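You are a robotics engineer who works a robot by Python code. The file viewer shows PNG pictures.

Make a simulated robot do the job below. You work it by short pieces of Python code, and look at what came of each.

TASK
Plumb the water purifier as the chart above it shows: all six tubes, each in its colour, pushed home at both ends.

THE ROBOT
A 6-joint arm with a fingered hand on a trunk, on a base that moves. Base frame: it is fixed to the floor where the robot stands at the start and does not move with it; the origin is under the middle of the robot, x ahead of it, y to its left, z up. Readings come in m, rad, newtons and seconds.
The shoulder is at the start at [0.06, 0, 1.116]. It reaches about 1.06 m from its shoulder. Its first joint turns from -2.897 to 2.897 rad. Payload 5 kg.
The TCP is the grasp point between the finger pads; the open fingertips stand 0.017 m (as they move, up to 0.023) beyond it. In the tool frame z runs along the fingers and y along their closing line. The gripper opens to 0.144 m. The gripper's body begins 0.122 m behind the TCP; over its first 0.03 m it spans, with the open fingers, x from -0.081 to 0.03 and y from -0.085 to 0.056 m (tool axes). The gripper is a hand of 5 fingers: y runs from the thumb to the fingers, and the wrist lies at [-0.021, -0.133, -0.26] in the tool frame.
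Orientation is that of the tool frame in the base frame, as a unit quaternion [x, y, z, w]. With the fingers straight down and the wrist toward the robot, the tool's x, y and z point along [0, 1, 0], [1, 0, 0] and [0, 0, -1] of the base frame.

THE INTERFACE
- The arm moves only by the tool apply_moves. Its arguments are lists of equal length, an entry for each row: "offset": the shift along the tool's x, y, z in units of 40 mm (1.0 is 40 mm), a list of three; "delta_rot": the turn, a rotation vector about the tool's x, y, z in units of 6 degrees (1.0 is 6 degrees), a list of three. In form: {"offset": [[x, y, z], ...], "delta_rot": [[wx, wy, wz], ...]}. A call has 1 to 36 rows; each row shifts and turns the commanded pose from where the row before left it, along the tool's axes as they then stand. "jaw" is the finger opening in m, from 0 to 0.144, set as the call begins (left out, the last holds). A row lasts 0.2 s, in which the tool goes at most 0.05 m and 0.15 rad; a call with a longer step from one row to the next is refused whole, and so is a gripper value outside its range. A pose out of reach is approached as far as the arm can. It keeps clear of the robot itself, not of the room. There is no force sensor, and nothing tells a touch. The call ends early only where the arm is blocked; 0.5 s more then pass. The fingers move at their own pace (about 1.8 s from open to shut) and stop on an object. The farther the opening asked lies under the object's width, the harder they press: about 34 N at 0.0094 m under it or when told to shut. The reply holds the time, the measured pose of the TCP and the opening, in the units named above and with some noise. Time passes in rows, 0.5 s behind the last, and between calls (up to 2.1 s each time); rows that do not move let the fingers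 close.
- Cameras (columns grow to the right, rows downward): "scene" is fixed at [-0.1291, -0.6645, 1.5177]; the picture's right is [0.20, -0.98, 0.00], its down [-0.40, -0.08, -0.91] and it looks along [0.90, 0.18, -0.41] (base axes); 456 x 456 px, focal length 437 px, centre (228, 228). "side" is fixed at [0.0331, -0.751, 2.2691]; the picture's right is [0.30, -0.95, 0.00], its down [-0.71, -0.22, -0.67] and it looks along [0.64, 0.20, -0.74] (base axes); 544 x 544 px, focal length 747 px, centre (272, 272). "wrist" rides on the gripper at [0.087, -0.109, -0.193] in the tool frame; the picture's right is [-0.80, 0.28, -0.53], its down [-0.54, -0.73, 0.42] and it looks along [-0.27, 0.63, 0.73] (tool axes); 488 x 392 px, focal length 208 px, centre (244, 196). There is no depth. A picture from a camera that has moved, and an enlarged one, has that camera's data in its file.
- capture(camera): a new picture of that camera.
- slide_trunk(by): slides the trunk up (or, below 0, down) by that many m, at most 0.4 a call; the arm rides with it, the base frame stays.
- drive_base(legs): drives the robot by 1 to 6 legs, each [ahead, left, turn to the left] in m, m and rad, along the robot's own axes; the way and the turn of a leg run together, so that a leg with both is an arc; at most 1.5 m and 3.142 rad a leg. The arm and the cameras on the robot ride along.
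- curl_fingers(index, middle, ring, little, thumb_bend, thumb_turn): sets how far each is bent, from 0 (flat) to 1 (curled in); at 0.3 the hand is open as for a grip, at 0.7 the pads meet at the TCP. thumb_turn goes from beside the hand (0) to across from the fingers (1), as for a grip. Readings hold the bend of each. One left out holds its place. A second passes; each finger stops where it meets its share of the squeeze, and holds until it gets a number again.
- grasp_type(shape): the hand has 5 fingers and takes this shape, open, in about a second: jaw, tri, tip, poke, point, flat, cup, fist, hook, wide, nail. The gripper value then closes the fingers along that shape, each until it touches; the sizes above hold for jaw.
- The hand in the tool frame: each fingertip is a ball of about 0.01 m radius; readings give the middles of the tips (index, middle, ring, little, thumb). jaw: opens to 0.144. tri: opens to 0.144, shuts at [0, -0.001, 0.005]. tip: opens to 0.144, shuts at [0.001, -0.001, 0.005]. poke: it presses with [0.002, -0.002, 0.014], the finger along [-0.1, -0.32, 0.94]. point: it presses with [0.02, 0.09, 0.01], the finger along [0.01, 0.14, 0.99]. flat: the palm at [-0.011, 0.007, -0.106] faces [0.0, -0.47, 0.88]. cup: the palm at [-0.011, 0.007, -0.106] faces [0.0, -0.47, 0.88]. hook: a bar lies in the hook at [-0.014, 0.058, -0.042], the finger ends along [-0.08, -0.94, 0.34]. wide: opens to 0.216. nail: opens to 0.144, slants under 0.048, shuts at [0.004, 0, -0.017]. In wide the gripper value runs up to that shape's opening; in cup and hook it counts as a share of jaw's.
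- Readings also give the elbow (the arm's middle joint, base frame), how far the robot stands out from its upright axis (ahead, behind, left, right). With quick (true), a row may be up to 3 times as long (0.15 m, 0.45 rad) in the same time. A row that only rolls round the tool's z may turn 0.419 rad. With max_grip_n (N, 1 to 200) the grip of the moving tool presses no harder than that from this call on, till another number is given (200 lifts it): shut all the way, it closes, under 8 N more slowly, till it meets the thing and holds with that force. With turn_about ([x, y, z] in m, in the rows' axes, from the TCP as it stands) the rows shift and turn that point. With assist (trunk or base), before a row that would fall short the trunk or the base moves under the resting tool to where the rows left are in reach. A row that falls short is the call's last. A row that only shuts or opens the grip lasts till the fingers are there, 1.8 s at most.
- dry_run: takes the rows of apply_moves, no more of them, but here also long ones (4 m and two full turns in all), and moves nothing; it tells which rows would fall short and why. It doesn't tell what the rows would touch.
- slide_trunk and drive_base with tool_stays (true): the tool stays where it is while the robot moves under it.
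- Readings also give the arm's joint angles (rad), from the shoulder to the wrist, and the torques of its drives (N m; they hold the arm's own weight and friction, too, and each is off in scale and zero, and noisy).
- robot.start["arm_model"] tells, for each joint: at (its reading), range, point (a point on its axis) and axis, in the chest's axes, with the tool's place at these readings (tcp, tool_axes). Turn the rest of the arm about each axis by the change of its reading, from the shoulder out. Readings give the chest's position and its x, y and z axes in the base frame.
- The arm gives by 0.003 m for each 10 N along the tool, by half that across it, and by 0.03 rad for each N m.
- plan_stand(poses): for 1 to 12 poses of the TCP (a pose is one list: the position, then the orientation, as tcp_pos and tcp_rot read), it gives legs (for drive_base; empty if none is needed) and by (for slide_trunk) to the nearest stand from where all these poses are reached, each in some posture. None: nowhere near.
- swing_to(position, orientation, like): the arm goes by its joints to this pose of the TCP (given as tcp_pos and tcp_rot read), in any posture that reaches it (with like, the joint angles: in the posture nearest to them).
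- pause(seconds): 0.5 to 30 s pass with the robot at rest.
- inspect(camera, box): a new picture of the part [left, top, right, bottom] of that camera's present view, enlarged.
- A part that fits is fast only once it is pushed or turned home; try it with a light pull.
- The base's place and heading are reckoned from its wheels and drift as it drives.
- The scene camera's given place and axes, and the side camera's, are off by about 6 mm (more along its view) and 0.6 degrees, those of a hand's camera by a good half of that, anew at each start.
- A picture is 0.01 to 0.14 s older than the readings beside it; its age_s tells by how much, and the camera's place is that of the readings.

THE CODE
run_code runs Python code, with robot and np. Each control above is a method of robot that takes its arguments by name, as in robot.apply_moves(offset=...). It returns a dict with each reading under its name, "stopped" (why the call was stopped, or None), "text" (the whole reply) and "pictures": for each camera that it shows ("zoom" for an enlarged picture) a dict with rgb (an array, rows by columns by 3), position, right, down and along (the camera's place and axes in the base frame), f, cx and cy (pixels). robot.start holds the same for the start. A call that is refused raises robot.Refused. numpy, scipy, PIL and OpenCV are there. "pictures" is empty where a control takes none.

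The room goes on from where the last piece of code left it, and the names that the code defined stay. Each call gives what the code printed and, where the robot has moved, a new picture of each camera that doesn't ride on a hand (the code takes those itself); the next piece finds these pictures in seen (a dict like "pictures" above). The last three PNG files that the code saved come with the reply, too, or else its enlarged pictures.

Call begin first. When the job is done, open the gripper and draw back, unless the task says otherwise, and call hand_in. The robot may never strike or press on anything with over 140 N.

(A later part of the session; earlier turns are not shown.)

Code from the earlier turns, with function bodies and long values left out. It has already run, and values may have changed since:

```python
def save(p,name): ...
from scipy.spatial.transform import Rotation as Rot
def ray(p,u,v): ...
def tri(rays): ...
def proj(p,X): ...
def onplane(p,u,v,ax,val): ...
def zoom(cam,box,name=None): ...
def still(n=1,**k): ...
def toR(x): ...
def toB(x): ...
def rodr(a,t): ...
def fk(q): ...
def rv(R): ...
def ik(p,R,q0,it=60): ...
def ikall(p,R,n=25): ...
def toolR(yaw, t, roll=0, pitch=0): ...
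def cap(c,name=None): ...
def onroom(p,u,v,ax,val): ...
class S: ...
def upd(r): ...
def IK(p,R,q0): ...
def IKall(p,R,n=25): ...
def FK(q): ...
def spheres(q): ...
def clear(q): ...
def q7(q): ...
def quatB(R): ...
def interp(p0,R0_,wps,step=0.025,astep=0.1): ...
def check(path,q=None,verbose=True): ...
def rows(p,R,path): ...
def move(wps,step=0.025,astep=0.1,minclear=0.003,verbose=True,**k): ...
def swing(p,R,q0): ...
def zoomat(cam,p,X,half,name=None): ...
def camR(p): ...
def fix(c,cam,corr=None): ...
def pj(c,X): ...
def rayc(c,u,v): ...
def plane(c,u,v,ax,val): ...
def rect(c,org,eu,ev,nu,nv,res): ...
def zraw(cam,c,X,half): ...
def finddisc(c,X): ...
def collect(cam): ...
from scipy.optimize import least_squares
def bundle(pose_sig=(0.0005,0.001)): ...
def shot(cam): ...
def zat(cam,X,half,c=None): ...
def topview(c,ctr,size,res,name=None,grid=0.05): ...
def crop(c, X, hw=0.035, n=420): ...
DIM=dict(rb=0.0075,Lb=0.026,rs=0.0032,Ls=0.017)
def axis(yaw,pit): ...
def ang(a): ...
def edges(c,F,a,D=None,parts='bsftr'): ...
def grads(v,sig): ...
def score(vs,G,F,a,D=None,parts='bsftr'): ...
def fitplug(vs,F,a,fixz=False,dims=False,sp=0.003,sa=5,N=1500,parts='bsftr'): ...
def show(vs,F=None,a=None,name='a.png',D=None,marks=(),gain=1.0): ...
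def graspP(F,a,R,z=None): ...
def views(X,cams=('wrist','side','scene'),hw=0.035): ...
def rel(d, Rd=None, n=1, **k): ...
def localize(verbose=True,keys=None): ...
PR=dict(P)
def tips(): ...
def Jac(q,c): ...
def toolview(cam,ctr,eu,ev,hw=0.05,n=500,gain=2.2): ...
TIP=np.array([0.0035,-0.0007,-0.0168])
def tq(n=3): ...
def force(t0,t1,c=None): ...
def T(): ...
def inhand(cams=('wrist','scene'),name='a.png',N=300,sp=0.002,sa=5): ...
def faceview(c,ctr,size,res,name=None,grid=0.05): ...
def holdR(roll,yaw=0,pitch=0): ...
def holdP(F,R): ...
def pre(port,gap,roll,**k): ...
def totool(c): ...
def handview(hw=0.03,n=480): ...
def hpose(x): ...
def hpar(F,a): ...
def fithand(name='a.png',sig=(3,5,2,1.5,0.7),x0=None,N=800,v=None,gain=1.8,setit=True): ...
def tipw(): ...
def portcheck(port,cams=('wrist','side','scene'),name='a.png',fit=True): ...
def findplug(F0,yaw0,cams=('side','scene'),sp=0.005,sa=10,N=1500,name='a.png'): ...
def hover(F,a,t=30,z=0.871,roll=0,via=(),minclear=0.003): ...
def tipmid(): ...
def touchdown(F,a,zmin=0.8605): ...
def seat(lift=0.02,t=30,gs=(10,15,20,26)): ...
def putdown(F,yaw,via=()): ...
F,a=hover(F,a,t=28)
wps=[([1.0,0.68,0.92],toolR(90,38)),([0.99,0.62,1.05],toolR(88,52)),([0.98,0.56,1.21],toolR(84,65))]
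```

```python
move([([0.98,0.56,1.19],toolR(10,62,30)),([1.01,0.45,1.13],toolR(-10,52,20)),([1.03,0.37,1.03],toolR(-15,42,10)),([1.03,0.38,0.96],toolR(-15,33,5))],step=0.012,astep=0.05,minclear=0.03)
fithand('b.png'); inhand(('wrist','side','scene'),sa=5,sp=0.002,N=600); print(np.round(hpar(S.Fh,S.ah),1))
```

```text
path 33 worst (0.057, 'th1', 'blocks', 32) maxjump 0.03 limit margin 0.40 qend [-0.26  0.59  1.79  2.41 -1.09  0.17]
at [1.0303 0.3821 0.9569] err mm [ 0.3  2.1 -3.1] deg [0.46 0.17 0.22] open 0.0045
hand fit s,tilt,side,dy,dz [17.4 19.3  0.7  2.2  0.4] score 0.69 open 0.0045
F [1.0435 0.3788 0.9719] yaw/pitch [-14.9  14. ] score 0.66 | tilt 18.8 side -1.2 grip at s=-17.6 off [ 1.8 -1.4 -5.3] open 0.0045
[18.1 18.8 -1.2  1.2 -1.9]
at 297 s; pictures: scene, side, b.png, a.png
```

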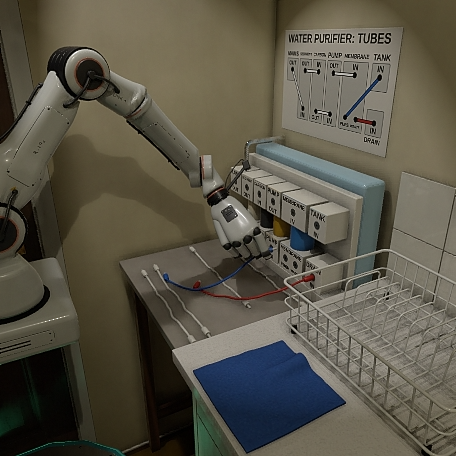

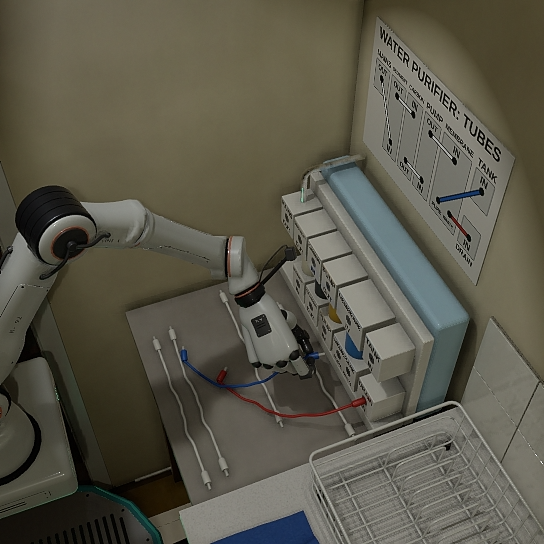

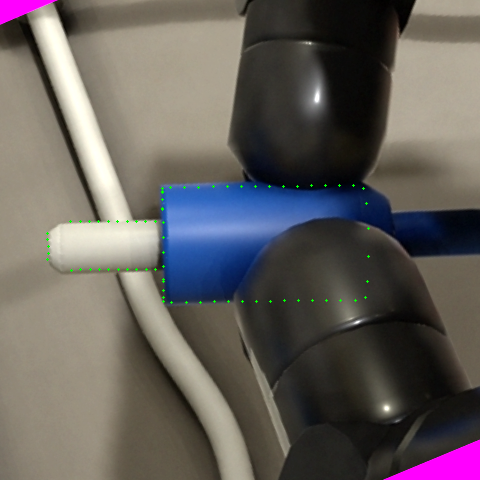

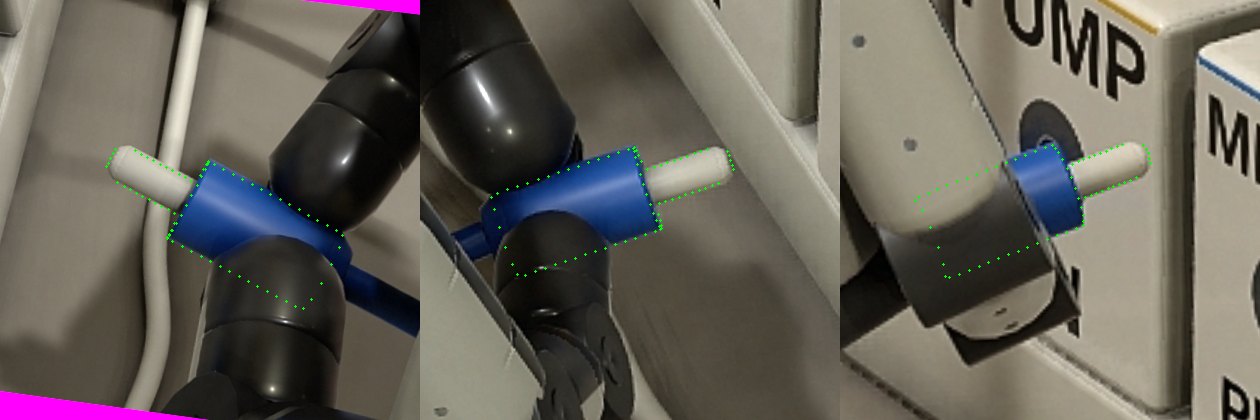

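```python
def localize(verbose=True,mincos=0.2):
    c=shot('wrist'); H,W=c['rgb'].shape[:2]; ob=[]
    for k,X in PR.items():
        d=(X-c['o'])@c['C']; dd=X-c['o']
        if d[2]<0.04 or dd[0]/np.linalg.norm(dd)<mincos or k in DONE: continue
        uv=pj(c,X)
        if not(10<uv[0]<W-10 and 10<uv[1]<H-10): continue
        z=zat('wrist',X,48,c); b,im=finddisc(z,X)
        if b is not None and abs(b[1]-0.022)<0.001: ob.append((k,z,pj(z,b[0])))
    p0=S.p.copy()
    def ap(c,x):
        Rd=Rot.from_rotvec(x[3:]).as_matrix(); c=dict(c); c['o']=p0+x[:3]+Rd@(c['o']-p0); c['C']=Rd@c['C']; return c
    def res(x):
        out=[]
        for k,z,uv in ob: out+=list((pj(ap(z,x),PR[k])-uv)/z['f']*np.linalg.norm(PR[k]-z['o'])/0.0001)
        return np.r_[out,x[:3]/0.001,x[3:]/0.003]
    s=least_squares(res,np.zeros(6),x_scale=0.001); x=s.x; sd_=np.sqrt(np.diag(np.linalg.inv(s.jac.T@s.jac)))
    if verbose: print('loc',[o[0] for o in ob],'d mm',np.round(x[:3]*1e3,1),'deg',np.round(np.degrees(x[3:]),2),'sd',np.round(sd_[:3]*1e3,1))
    return p0+x[:3],Rot.from_rotvec(x[3:]).as_matrix()@S.R,(lambda c:ap(c,x)),len(ob)
DONE={'drain'}
def stage(name='a.png',cams=('wrist','side','scene')):
    fithand(None); pt,Rt,ap,n=localize()
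    F=pt+Rt@S.Fh; a=Rt@S.ah; vs=views(F-0.002*a,cams); vs[0]=ap(vs[0])
    F,a,_,s=fitplug(vs,F,a,N=500,sp=0.0015,sa=3); show(vs,F,a,name,gain=1.6)
    S.Fh=Rt.T@(F-pt); S.ah=Rt.T@a; print('3-view',np.round(hpar(S.Fh,S.ah),1),'score %.2f'%s)
stage()
def approach(port,roll,gap=0.022,via=(),minclear=0.003):
    move(list(via)+[pre(port,gap,roll)],step=0.012,astep=0.05,minclear=minclear)
    fithand('b.png',sig=(2,1.5,2,2,0.3),gain=2.2); pt,Rt,ap,n=localize(mincos=0.1)
    print('tip by reading',np.round((tipw()-PR[port])*1e3,1),'by discs',np.round((pt+Rt@(S.Fh+S.ah*DIM['Ls'])-PR[port])*1e3,1),'dir',np.round(ang(S.R@S.ah),1))
approach('pure',12); cap('wrist','c.png');
```

```text
hand fit s,tilt,side,dy,dz [18.1 19.6  0.1  1.1 -1.8] score 0.68 open 0.0045
loc ['mem_in', 'tank', 'pump_in', 'pure', 'waste'] d mm [ 0.2 -0.1 -0.4] deg [ 0.03 -0.01  0.04] sd [0.1 0.1 0.1]
3-view [18.1 18.4 -0.9  1.  -2.2] score 0.66
path 8 worst (0.032, 'cam', 'blocks', 7) maxjump 0.09 limit margin 0.24 qend [-0.14  0.66  1.67  2.63 -0.88 -0.51]
at [1.0472 0.3935 0.9148] err mm [-0.1 -0.9  1.2] deg [-0.22 -0.26 -0.5 ] open 0.0046
hand fit s,tilt,side,dy,dz [18.8 19.3 -0.7 -0.4 -2. ] score 0.61 open 0.0046
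loc ['pump_in', 'pure', 'waste'] d mm [ 0.1 -0.3  0.5] deg [-0.14 -0.01 -0.05] sd [0.1 0.1 0.3]
tip by reading [-21.4   0.2   1. ] by discs [-21.3  -0.1   1.4] dir [-0.6 -0.6]
at 300 s; pictures: scene, side, a.png, b.png, c.png
```

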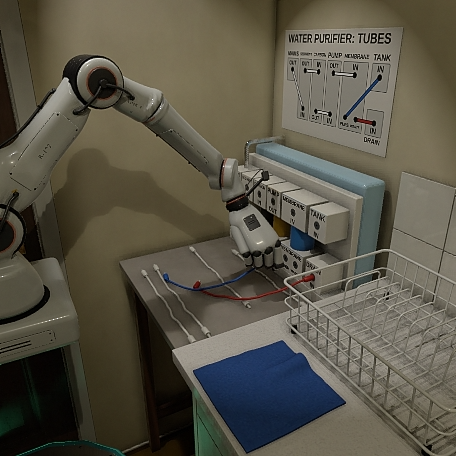

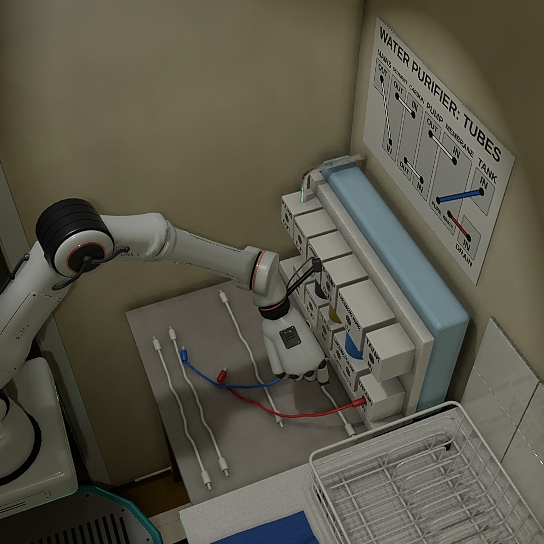

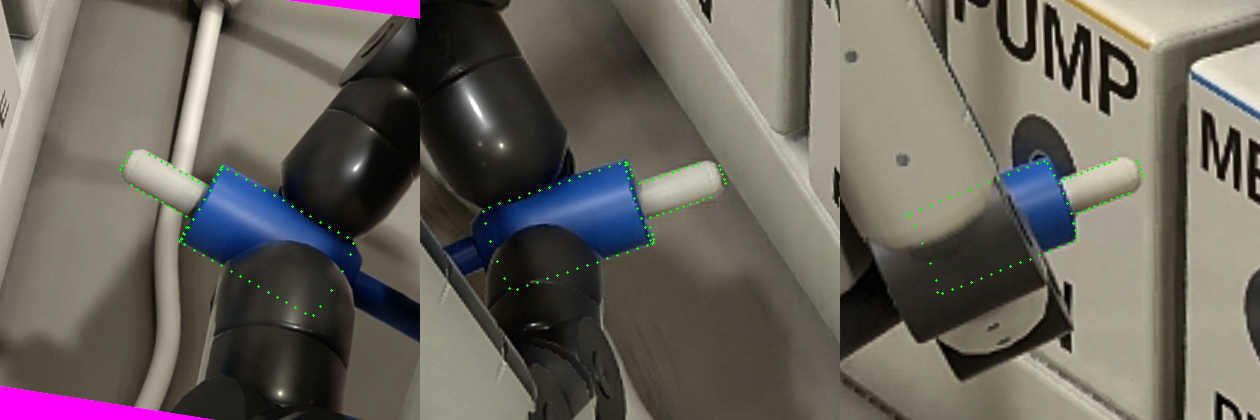

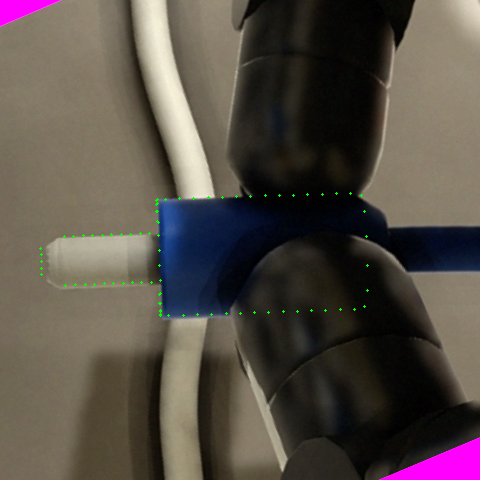

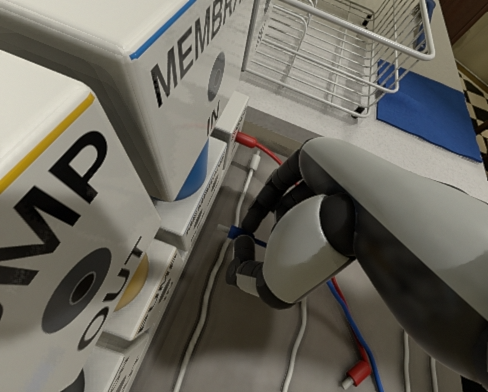

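```python
def enter(port,off=(0,0)):
    tgt=PR[port]+[0,off[0],off[1]]
    e=tgt-[0.007,0,0]-tipw(); rel(e,n=3)
    E=[]
    for i in range(2):
        rel([0.001,0,0]); E.append(tgt-tipw())
    e=np.mean(E,0); e[0]=0.0015; rel(e*[1,0.8,0.8]); S.t0=T(); log=[]
    for i in range(12):
        rel([0.0015,0,0]); f=force(S.t0,T()); d=(tipw()-PR[port])*1e3; log.append((round(d[0],1),round(f[0],1)))
        if f[0]<-5 or d[0]>6: break
    print('enter',[(float(a),float(b)) for a,b in log],'lat',np.round(d[1:],1),np.round(f,1)); return d[0],f[0]
def push(port,fmax=19.5,n=18):
    upd(still(1,jaw=0.0,max_grip_n=30)); log=[]
    for i in range(n):
        rel([0.0015,0,0]); f=force(S.t0,T()); d=(tipw()-PR[port])*1e3; log.append((float(round(d[0],1)),float(round(f[0],1))))
        if f[0]<-fmax and (d[0]>15 or f[0]<-fmax-4): break
    print('push',log,'lat',np.round(d[1:],1),np.round(f,1),'open',S.r['opening'])
def tug(port,fmax=5):
    log=[]
    for i in range(12):
        rel([-0.002,0,0]); f=force(S.t0,T()); d=(tipw()-PR[port])*1e3; log.append((float(round(d[0],1)),float(round(f[0],1))))
        if f[0]>fmax: break
    print('tug',log); rel([0.002,0,0])
def release(jaw=0.03,up=(-0.02,0,0.04)):
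    upd(still(1,jaw=jaw)); upd(still(3)); rel([-0.012,0,0.0],n=2); rel(up,n=4)
d,f=enter('pure')
show([handview()],S.Fh,S.ah,'a.png',gain=2.2)
```

```text
enter [(-3.5, 1.6), (-2.1, 1.2), (-0.7, 1.3), (3.1, 1.1), (2.8, 0.4), (3.3, -1.4), (5.3, -2.9), (5.3, -4.2), (8.0, -3.0)] lat [0.3 0.5] [-3.   0.5 -0.3]
at 307 s; pictures: scene, side, a.png
```

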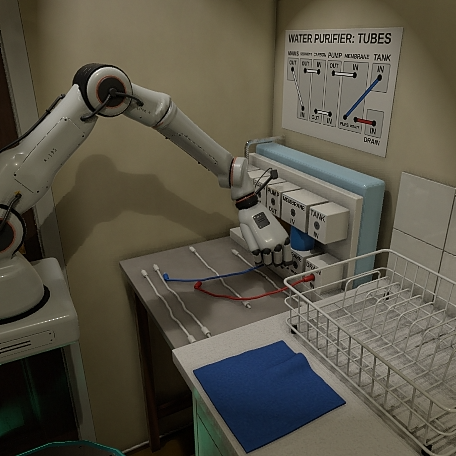

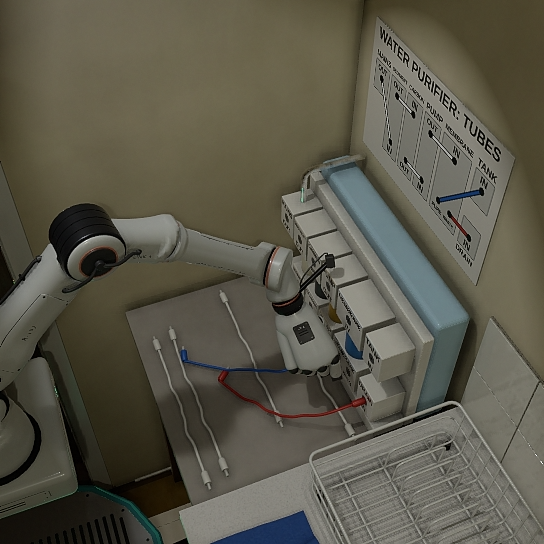

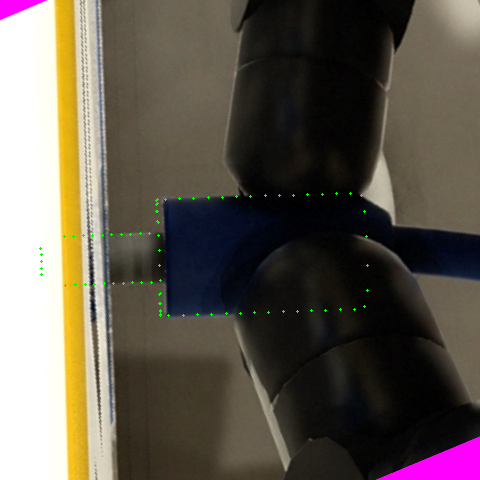

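```python
push('pure'); show([handview()],S.Fh,S.ah,'a.png',gain=2.2); tug('pure'); show([handview()],S.Fh,S.ah,'b.png',gain=2.2)
```

```text
push [(9.4, -3.9), (10.5, -6.3), (10.9, -8.1), (13.2, -10.5), (13.4, -8.6), (15.4, -9.0), (15.7, -8.7), (16.2, -9.8), (16.2, -15.0), (16.4, -15.9), (18.0, -20.1)] lat [ 0.8 -0.9] [-20.1   2.9   1.6] open 0.0035
tug [(18.1, -14.1), (18.0, -10.7), (17.9, -5.8), (17.5, -0.0), (16.2, 3.0), (15.0, 8.3)]
at 317 s; pictures: scene, side, a.png, b.png
```

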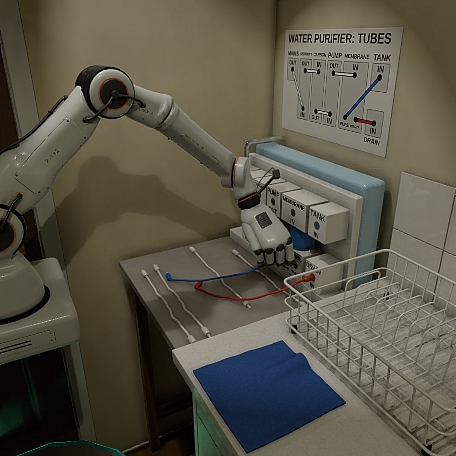

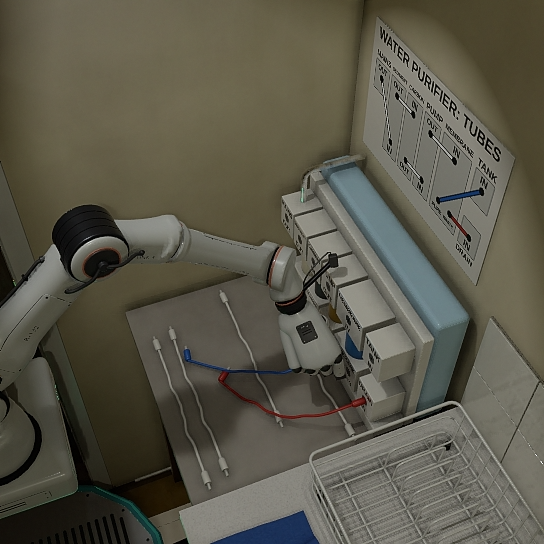

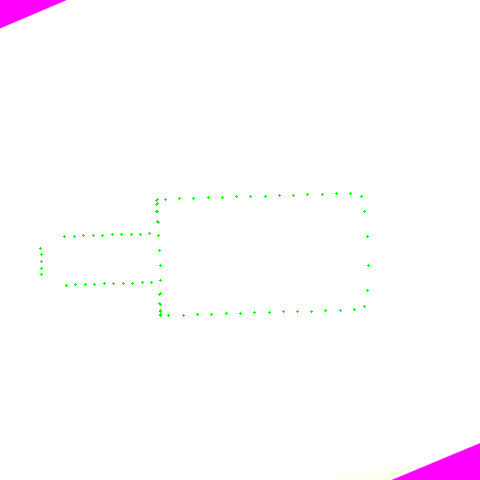

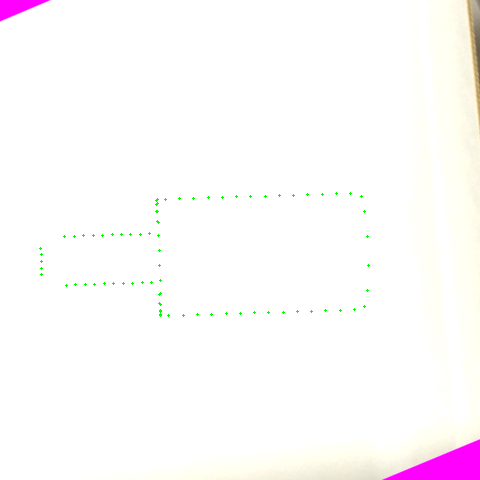

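```python
release(); move([([1.0,0.47,1.03],toolR(10,35,0))],step=0.02); DONE.add('pure')
portcheck('pure')
move([([0.98,0.42,1.10],toolR(10,45,0))],step=0.02)
def table(name='b.png',z=0.857):
    c=fix(camR(zoom('side',[120,255,390,525])),'side'); topview(c,[0.92,0.47,z],0.64,0.0008,name)
table()
```

```text
path 6 worst (0.05, 'idx1', 'blocks', 0) maxjump 0.10 limit margin 0.27 qend [-0.39  0.33  2.04  2.14 -0.94  0.04]
at [1.0005 0.469  1.0311] err mm [ 0.5 -1.   1.1] deg [0.3  0.37 0.3 ] open 0.0308
pure face rel port mm [-0.   0.7 -0.2] [0.5 1.2] score 0.81
path 5 worst (0.095, 'idx1', 'blocks', 0) maxjump 0.05 limit margin 0.33 qend [-0.31  0.1   2.24  1.91 -0.86  0.2 ]
at [0.98   0.4198 1.1009] err mm [-0.  -0.2  0.9] deg [-0.08 -0.08 -0.09] open 0.0308
at 325 s; pictures: scene, side, a.png, b.png
```

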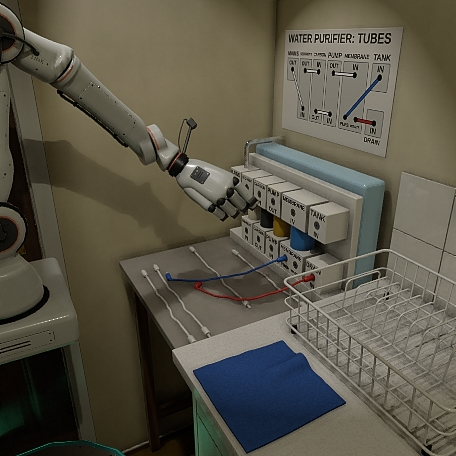

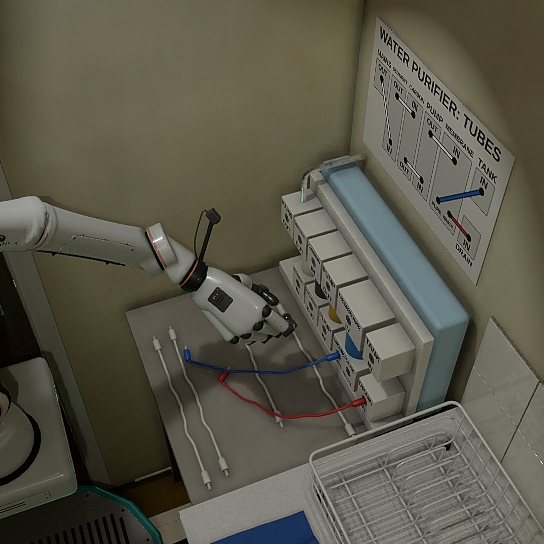

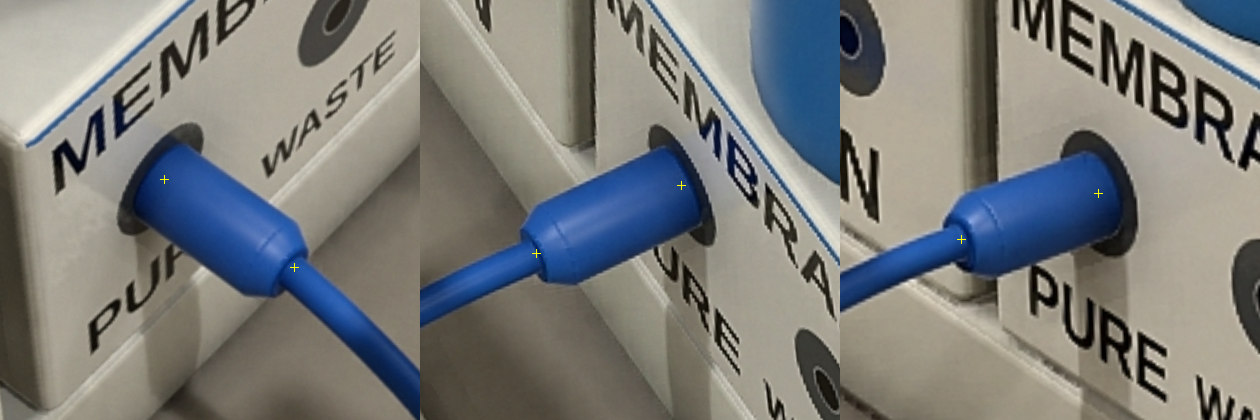

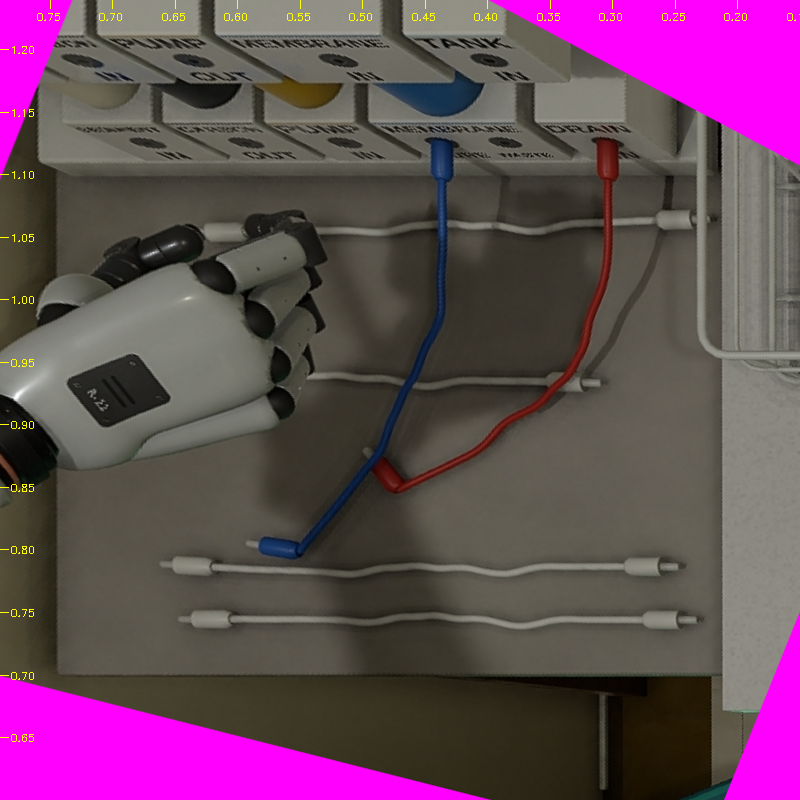

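```python
Xg=np.array([0.828,0.523,0.86]); R=toolR(140,12)
def tipP(c,R): return np.asarray(c)-R@TIP
move([([0.96,0.48,1.0],toolR(25,45)),([0.90,0.52,0.94],toolR(80,36)),(tipP(Xg+[0,0,0.045],R),R)],step=0.02,astep=0.08,jaw=0.026)
move([(tipP(Xg+[0,0,0.02],R),R)],step=0.012)
vs=views(Xg,('wrist','scene'),hw=0.05); show(vs,None,None,'a.png',gain=1.6,marks=tips()+[Xg])
```

```text
path 34 worst (0.05, 'idx1', 'table', 33) maxjump 0.17 limit margin 0.10 qend [ 0.05  0.44  2.19 -1.67 -0.76  1.37]
at [0.827  0.5234 0.8865] err mm [-1.4 -0.1 -1.3] deg [-0.37  0.    0.25] open 0.0258
path 2 worst (0.025, 'idx1', 'table', 1) maxjump 0.05 limit margin 0.37 qend [ 0.05  0.51  2.19 -1.6  -0.74  1.27]
at [0.8283 0.522  0.8632] err mm [-0.1 -1.6  0.4] deg [ 0.05  0.08 -0.27] open 0.0258
at 333 s; pictures: scene, side, a.png
```

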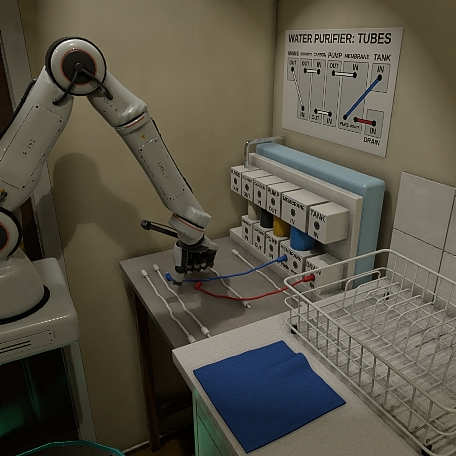

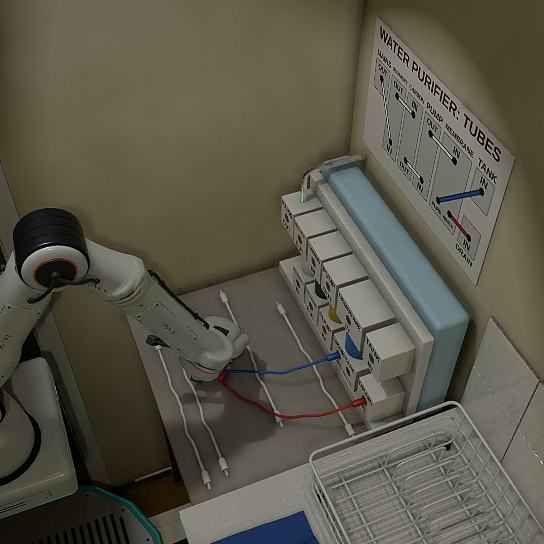

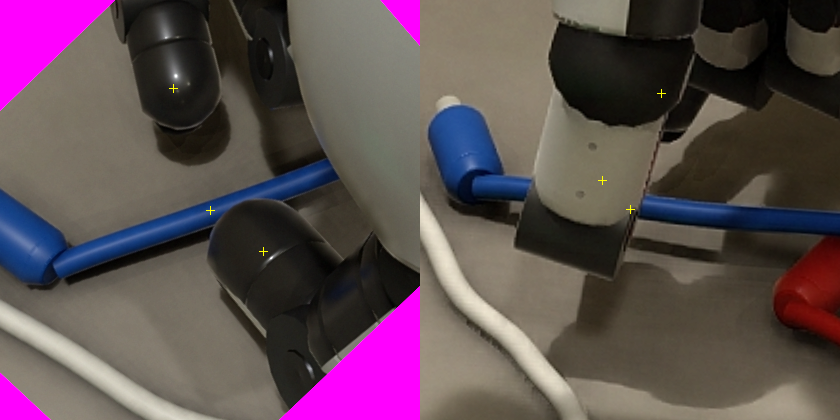

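```python
move([(tipP([0.828,0.523,0.864],R),R)],step=0.008)
upd(still(1,jaw=0.0,max_grip_n=4)); upd(still(4)); print(S.r['opening'])
rel([0.005,0,0.05],n=6)
show([handview()],None,None,'a.png',gain=1.8)
R2=toolR(115,15)
move([(tipP([0.905,0.61,0.915],R2),R2)],step=0.012,astep=0.06)
move([(tipP([0.90,0.60,0.885],R2),R2),(tipP([0.897,0.575,0.868],R2),R2)],step=0.008)
zoom('scene',[130,220,290,380],'b.png');
```

```text
path 3 worst (0.009, 'idx1', 'table', 2) maxjump 0.02 limit margin 0.38 qend [ 0.05  0.55  2.18 -1.56 -0.74  1.21]
at [0.8287 0.5262 0.8481] err mm [0.3 2.7 1.3] deg [0.09 0.04 0.21] open 0.0258
0.0
path 10 worst (0.06, 'idx1', 'table', 0) maxjump 0.04 limit margin 0.39 qend [-0.18  0.48  2.11 -1.34 -0.42  1.49]
at [0.9044 0.6114 0.8973] err mm [-0.8  0.2 -0.6] deg [ 0.42 -0.01  0.12] open 0.0
path 8 worst (0.013, 'idx1', 'table', 7) maxjump 0.04 limit margin 0.43 qend [-0.1   0.57  2.13 -1.14 -0.5   1.23]
at [0.8997 0.5759 0.8505] err mm [ 2.5 -0.2 -0.4] deg [-0.21 -0.25 -0.19] open 0.0
at 344 s; pictures: scene, side, a.png, b.png
```

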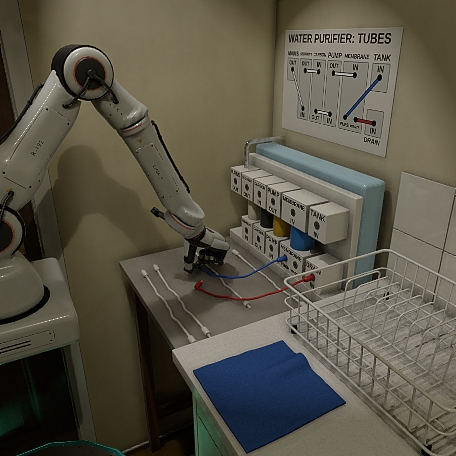

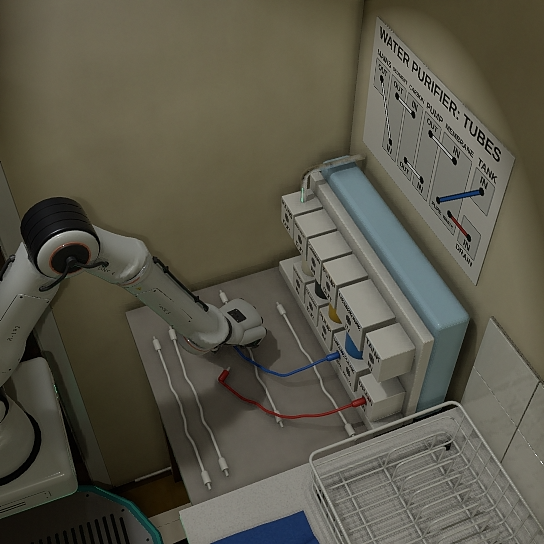

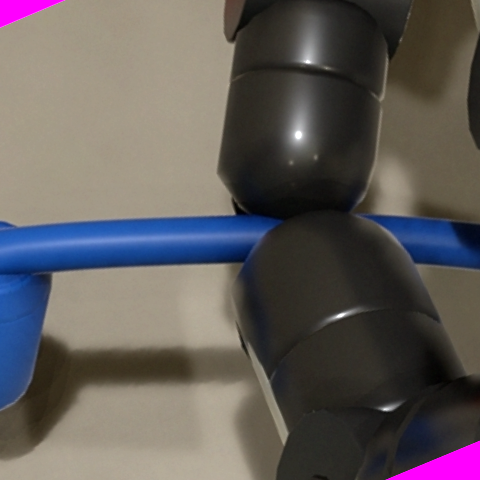

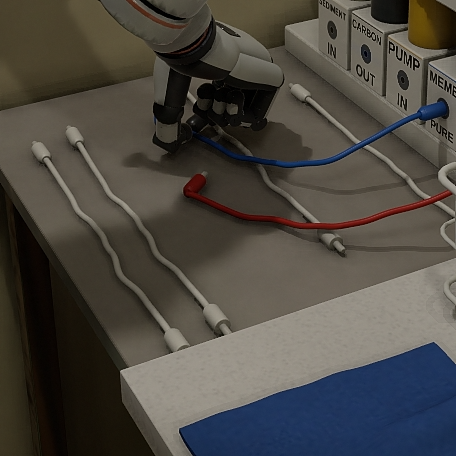

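```python
upd(still(1,jaw=0.029)); upd(still(3)); rel([0,0,0.05],n=4)
move([([0.93,0.55,0.97],toolR(80,36)),([0.98,0.50,1.05],toolR(20,45))],step=0.02,astep=0.08)
table()
F,a=findplug([0.868,0.487],45,sp=0.004,sa=8)
```

```text
path 23 worst (0.073, 'th1', 'table', 0) maxjump 0.22 limit margin 0.17 qend [-0.42  0.21  2.26  1.69 -0.8   0.38]
at [0.982  0.5005 1.0485] err mm [ 2.   0.5 -1.5] deg [-0.08  0.39 -0.07] open 0.0289
plug [0.8694 0.4877 0.8582] [40.1  0.2] score 0.84
at 353 s; pictures: scene, side, b.png, a.png
```

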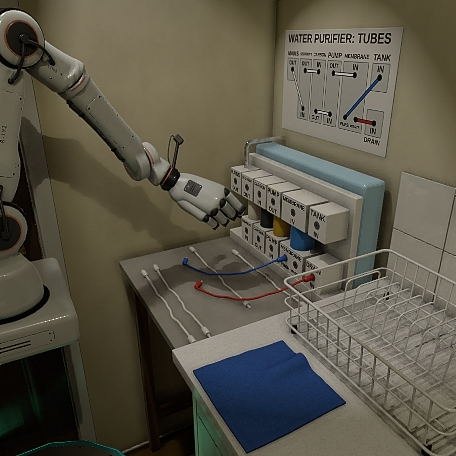

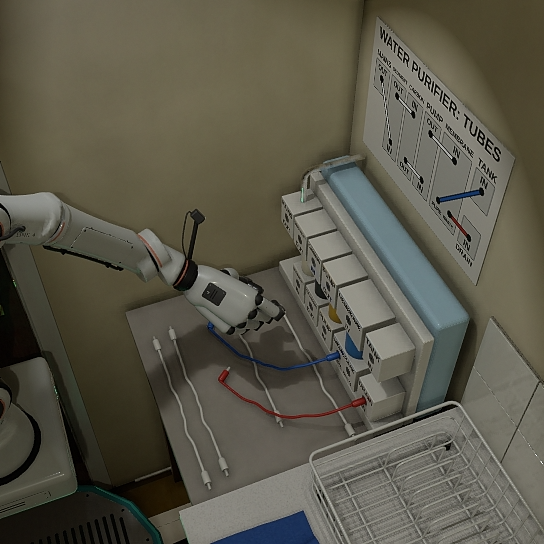

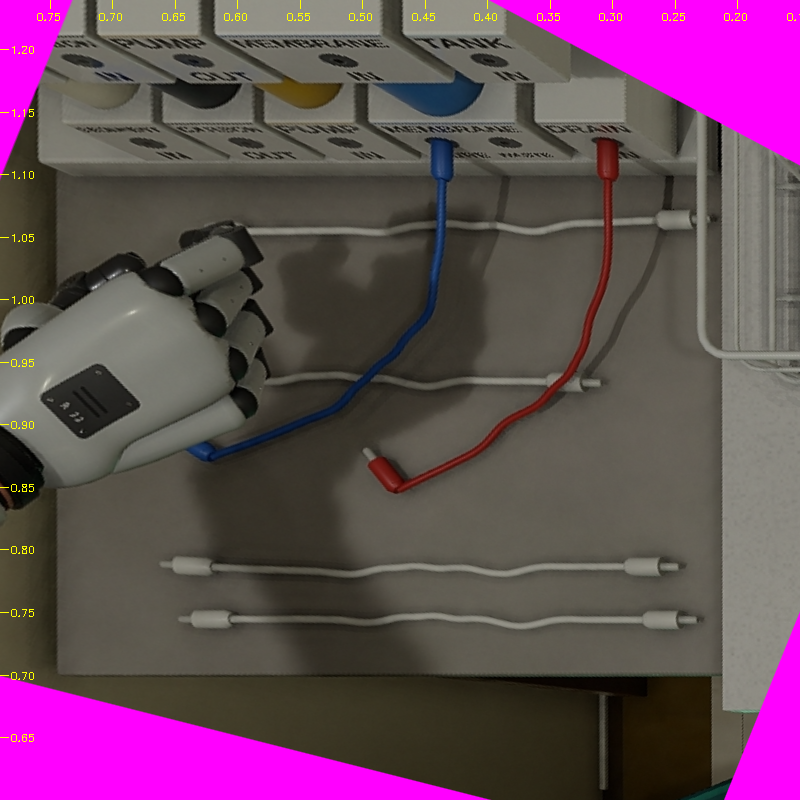

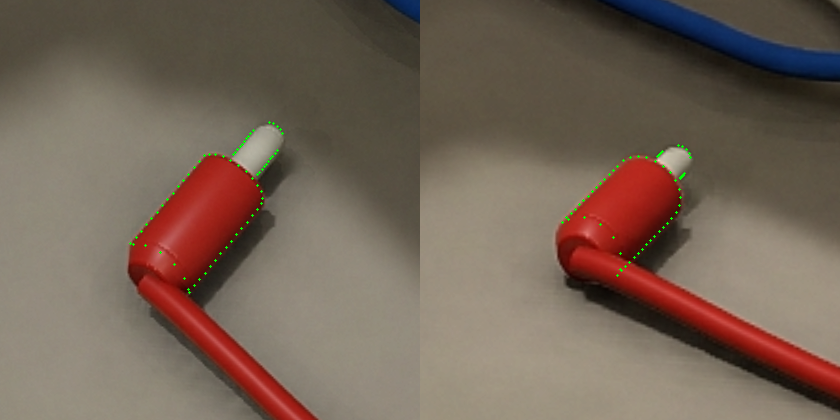

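```python
SG=0.0165
F,a=hover(F,a,t=29,via=[([0.95,0.50,0.95],toolR(30,38))])
```

```text
path 12 worst (0.046, 'idx1', 'table', 11) maxjump 0.07 limit margin 0.03 qend [-0.32  0.37  2.54  0.97 -0.72  0.7 ]
at [0.8593 0.4792 0.8849] err mm [-1.8 -0.6  0.3] deg [-0.06 -0.33  0.19] open 0.0289
path 3 worst (0.016, 'idx1', 'table', 2) maxjump 0.04 limit margin 0.03 qend [-0.32  0.48  2.51  0.92 -0.79  0.82]
at [0.8634 0.4792 0.8547] err mm [ 2.4 -0.6  0.1] deg [ 0.02 -0.25  0.21] open 0.0289
wrist sees [0.8691 0.4877 0.8578] [40.7  1. ] score 0.75 diff [-0.3  0.1 -0.4]
at 357 s; pictures: scene, side, a.png
```

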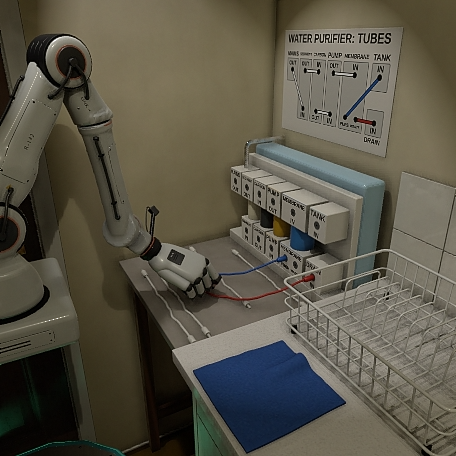

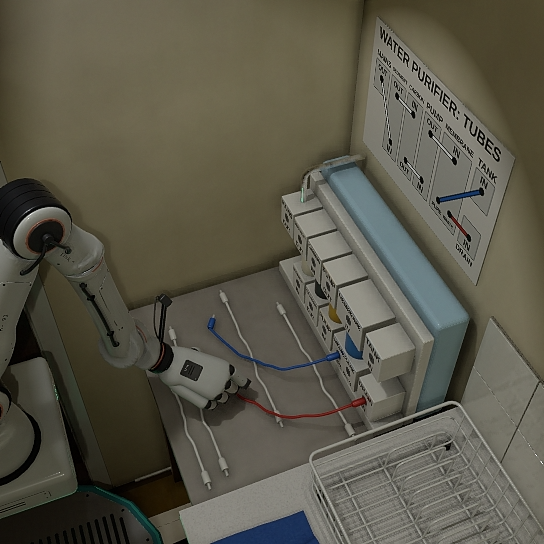

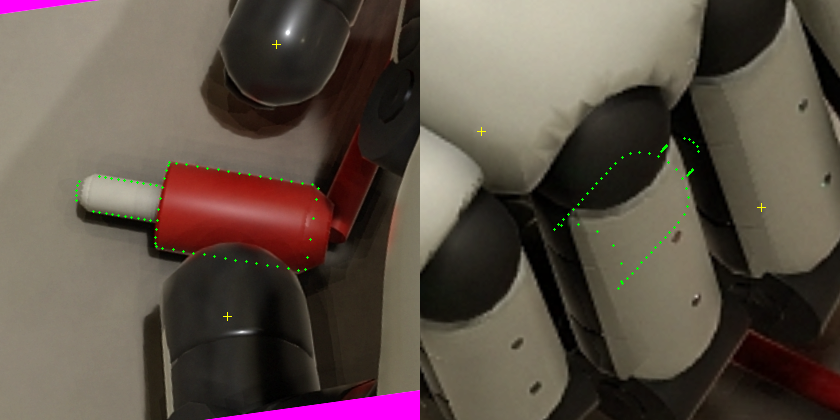

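```python
def touchdown(F,a,zmin=0.8605):
    ah=axis(ang(a)[0],0); tg=F-SG*ah; e=(tg-tipmid())*0.7; e[2]=0.868-tipmid()[2]; rel(e)
    rel([0,0,-0.001]); t0=T()
    for i in range(13):
        e=(tg-tipmid())*0.35; e[2]=0
        if tipmid()[2]<0.8635: e*=0
        rel(e+[0,0,-0.001]); f=force(t0,T())
        if f[2]>3 and tipmid()[2]<0.8645 or f[2]>7 or tipmid()[2]<zmin: break
    print('down',i,tipmid(),np.round(f,1),'xy err',np.round((tipmid()-tg)[:2]*1e3,1))
touchdown(F,a); seat(t=29,gs=(12,20,28,30))
```

```text
down 5 [0.8561 0.4782 0.8625] [1.5 0.5 3.4] xy err [-0.5  1.3]
openings [0.008, 0.0077, 0.0062, 0.0055, 0.0044, 0.0044]
hand fit s,tilt,side,dy,dz [14.1 21.3 -1.3  1.8 -0.3] score 0.65 open 0.0044
at 372 s; pictures: scene, side, a.png
```

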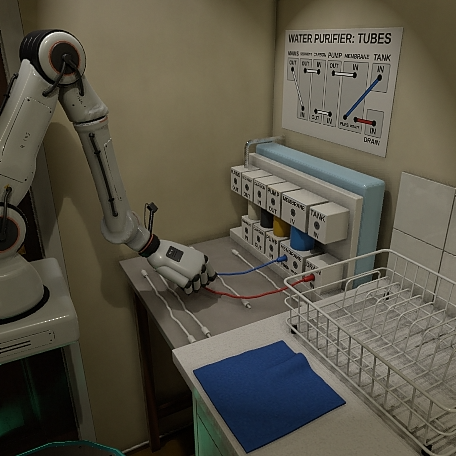

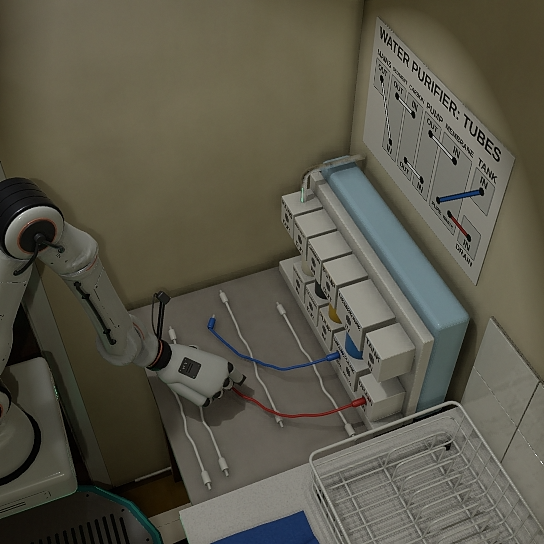

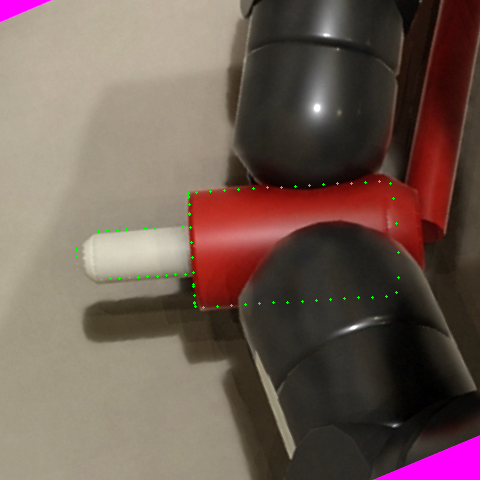

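```python
upd(still(1,jaw=0.0,max_grip_n=22))
move([([0.90,0.44,0.915],toolR(30,32)),([0.97,0.37,0.955],toolR(5,34)),([1.03,0.35,0.965],toolR(-15,34,0))],step=0.012,astep=0.05)
stage()
approach('waste',15); zoom('scene',[190,200,350,360],'c.png');
```

```text
path 23 worst (0.033, 'th1', 'table', 0) maxjump 0.08 limit margin 0.04 qend [-0.24  0.6   1.79  2.34 -1.14  0.21]
at [1.03   0.3479 0.9637] err mm [ 0.  -2.1 -1.3] deg [-0.19  0.23 -0.3 ] open 0.0043
hand fit s,tilt,side,dy,dz [15.2 21.  -1.   1.1  0.5] score 0.63 open 0.0043
loc ['mem_in', 'tank', 'waste'] d mm [ 0.4 -0.4 -0.2] deg [ 0.04  0.01 -0.03] sd [0.1 0.1 0.1]
3-view [15.7 21.1 -1.1 -0.2 -1.1] score 0.62
path 9 worst (0.04, 'cam', 'blocks', 8) maxjump 0.11 limit margin 0.28 qend [-0.04  0.63  1.73  2.58 -0.73 -0.59]
at [1.0511 0.3463 0.9141] err mm [ 1.2  0.7 -0.3] deg [ 0.21 -0.03  0.02] open 0.0044
hand fit s,tilt,side,dy,dz [16.1 21.4 -1.5  1.4 -1.1] score 0.59 open 0.0044
loc ['pump_in', 'waste'] d mm [-0.8  0.3 -0.1] deg [ 0.   -0.   -0.01] sd [0.1 0.1 0.3]
tip by reading [-20.5  -0.6  -0.8] by discs [-21.3  -0.3  -0.9] dir [ 0.5 -0.1]
at 380 s; pictures: scene, side, a.png, b.png, c.png
```

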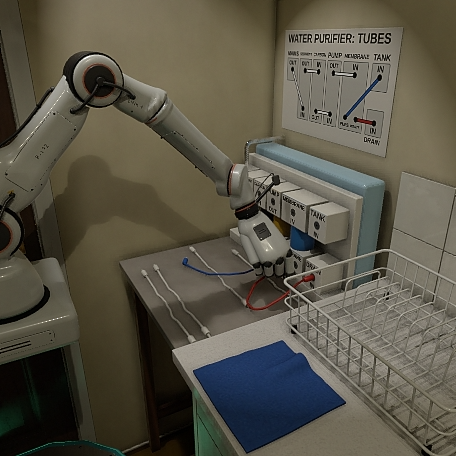

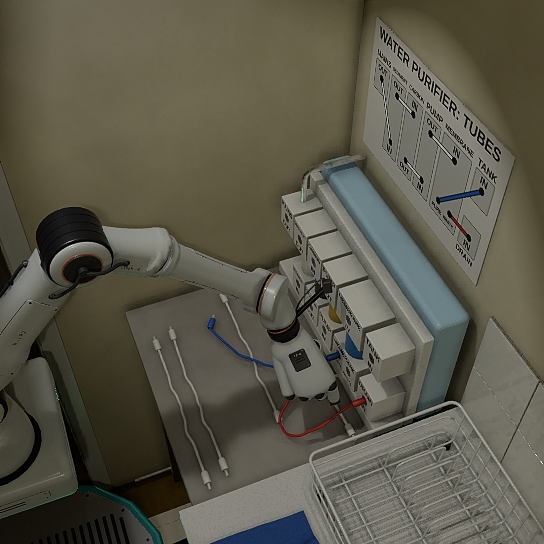

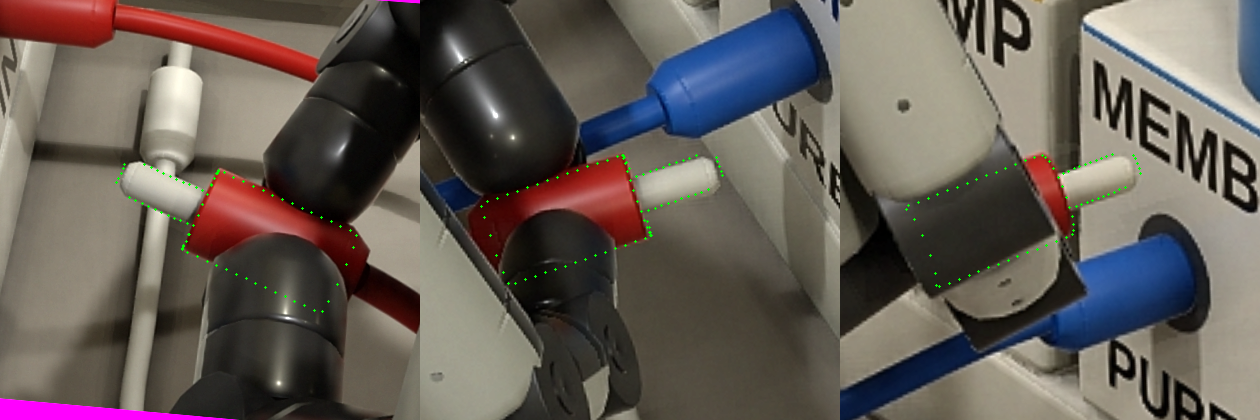

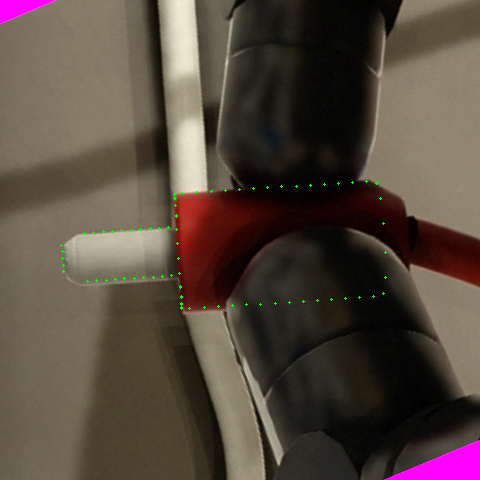

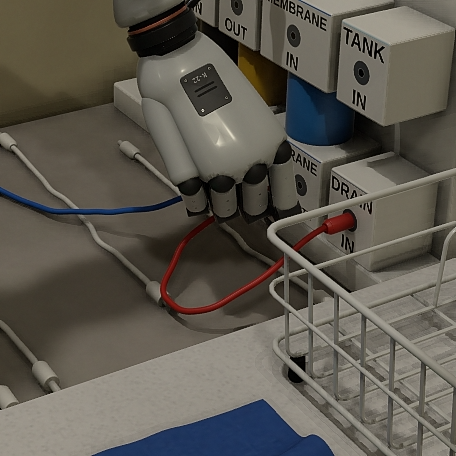

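```python
d,f=enter('waste'); show([handview()],S.Fh,S.ah,'a.png',gain=2.2)
if d>4.5: push('waste'); tug('waste')
```

```text
enter [(-2.4, -0.1), (-1.1, 0.4), (0.4, 0.3), (2.0, 0.2), (4.3, 0.5), (4.7, -1.7), (6.2, -3.3)] lat [0.9 1.2] [-3.3  1.3 -0.6]
push [(6.8, -2.9), (8.3, -3.7), (8.6, -6.0), (9.1, -8.2), (10.1, -9.3), (12.4, -11.5), (11.7, -13.0), (14.6, -10.4), (16.7, -11.1), (16.8, -15.0), (16.9, -17.2), (18.6, -17.9), (18.6, -18.9), (19.4, -20.7)] lat [-0.4  0.3] [-20.7   3.5  -1.7] open 0.0026
tug [(19.4, -13.7), (19.3, -10.6), (19.1, -4.1), (18.8, -1.1), (18.2, 1.7), (17.1, 6.0)]
at 397 s; pictures: scene, side, a.png
```

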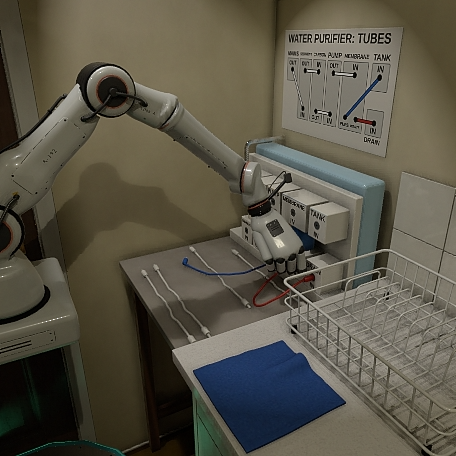

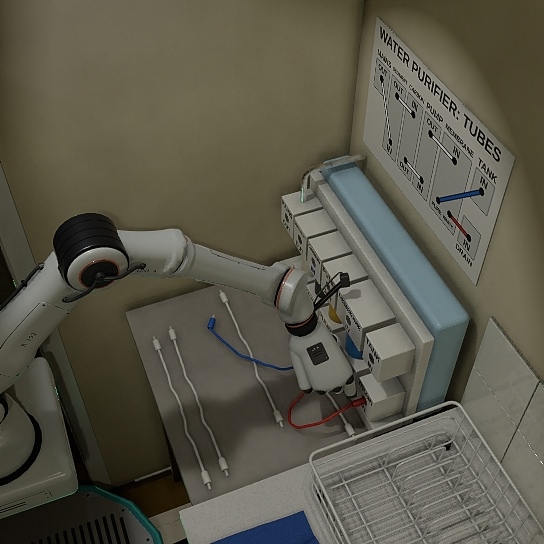

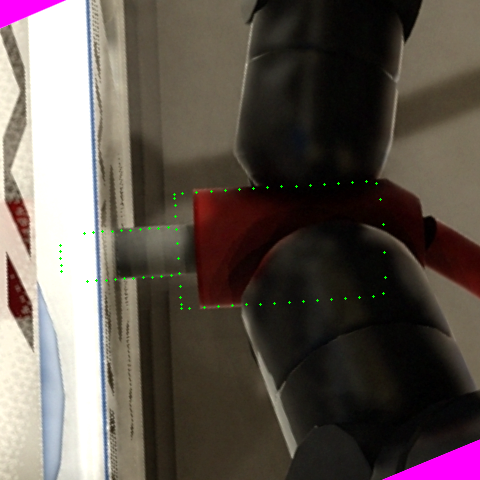

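```python
def release(jaw=0.026,up=(-0.015,0,0.04)):
    upd(still(1,jaw=jaw)); upd(still(3)); rel([-0.005,0,0.0],n=1); rel(up,n=5)
release(); move([([1.0,0.42,1.03],toolR(10,35,0))],step=0.02); DONE.add('waste')
portcheck('waste'); table()
```

```text
path 7 worst (0.035, 'idx1', 'blocks', 0) maxjump 0.11 limit margin 0.27 qend [-0.29  0.29  2.1   2.04 -0.85  0.01]
at [1.0004 0.417  1.0315] err mm [ 0.4 -3.   1.5] deg [0.29 0.02 0.08] open 0.0266
waste face rel port mm [ 0.1 -0.3  0.8] [-0.5  0.3] score 0.82
at 403 s; pictures: scene, side, a.png, b.png
```

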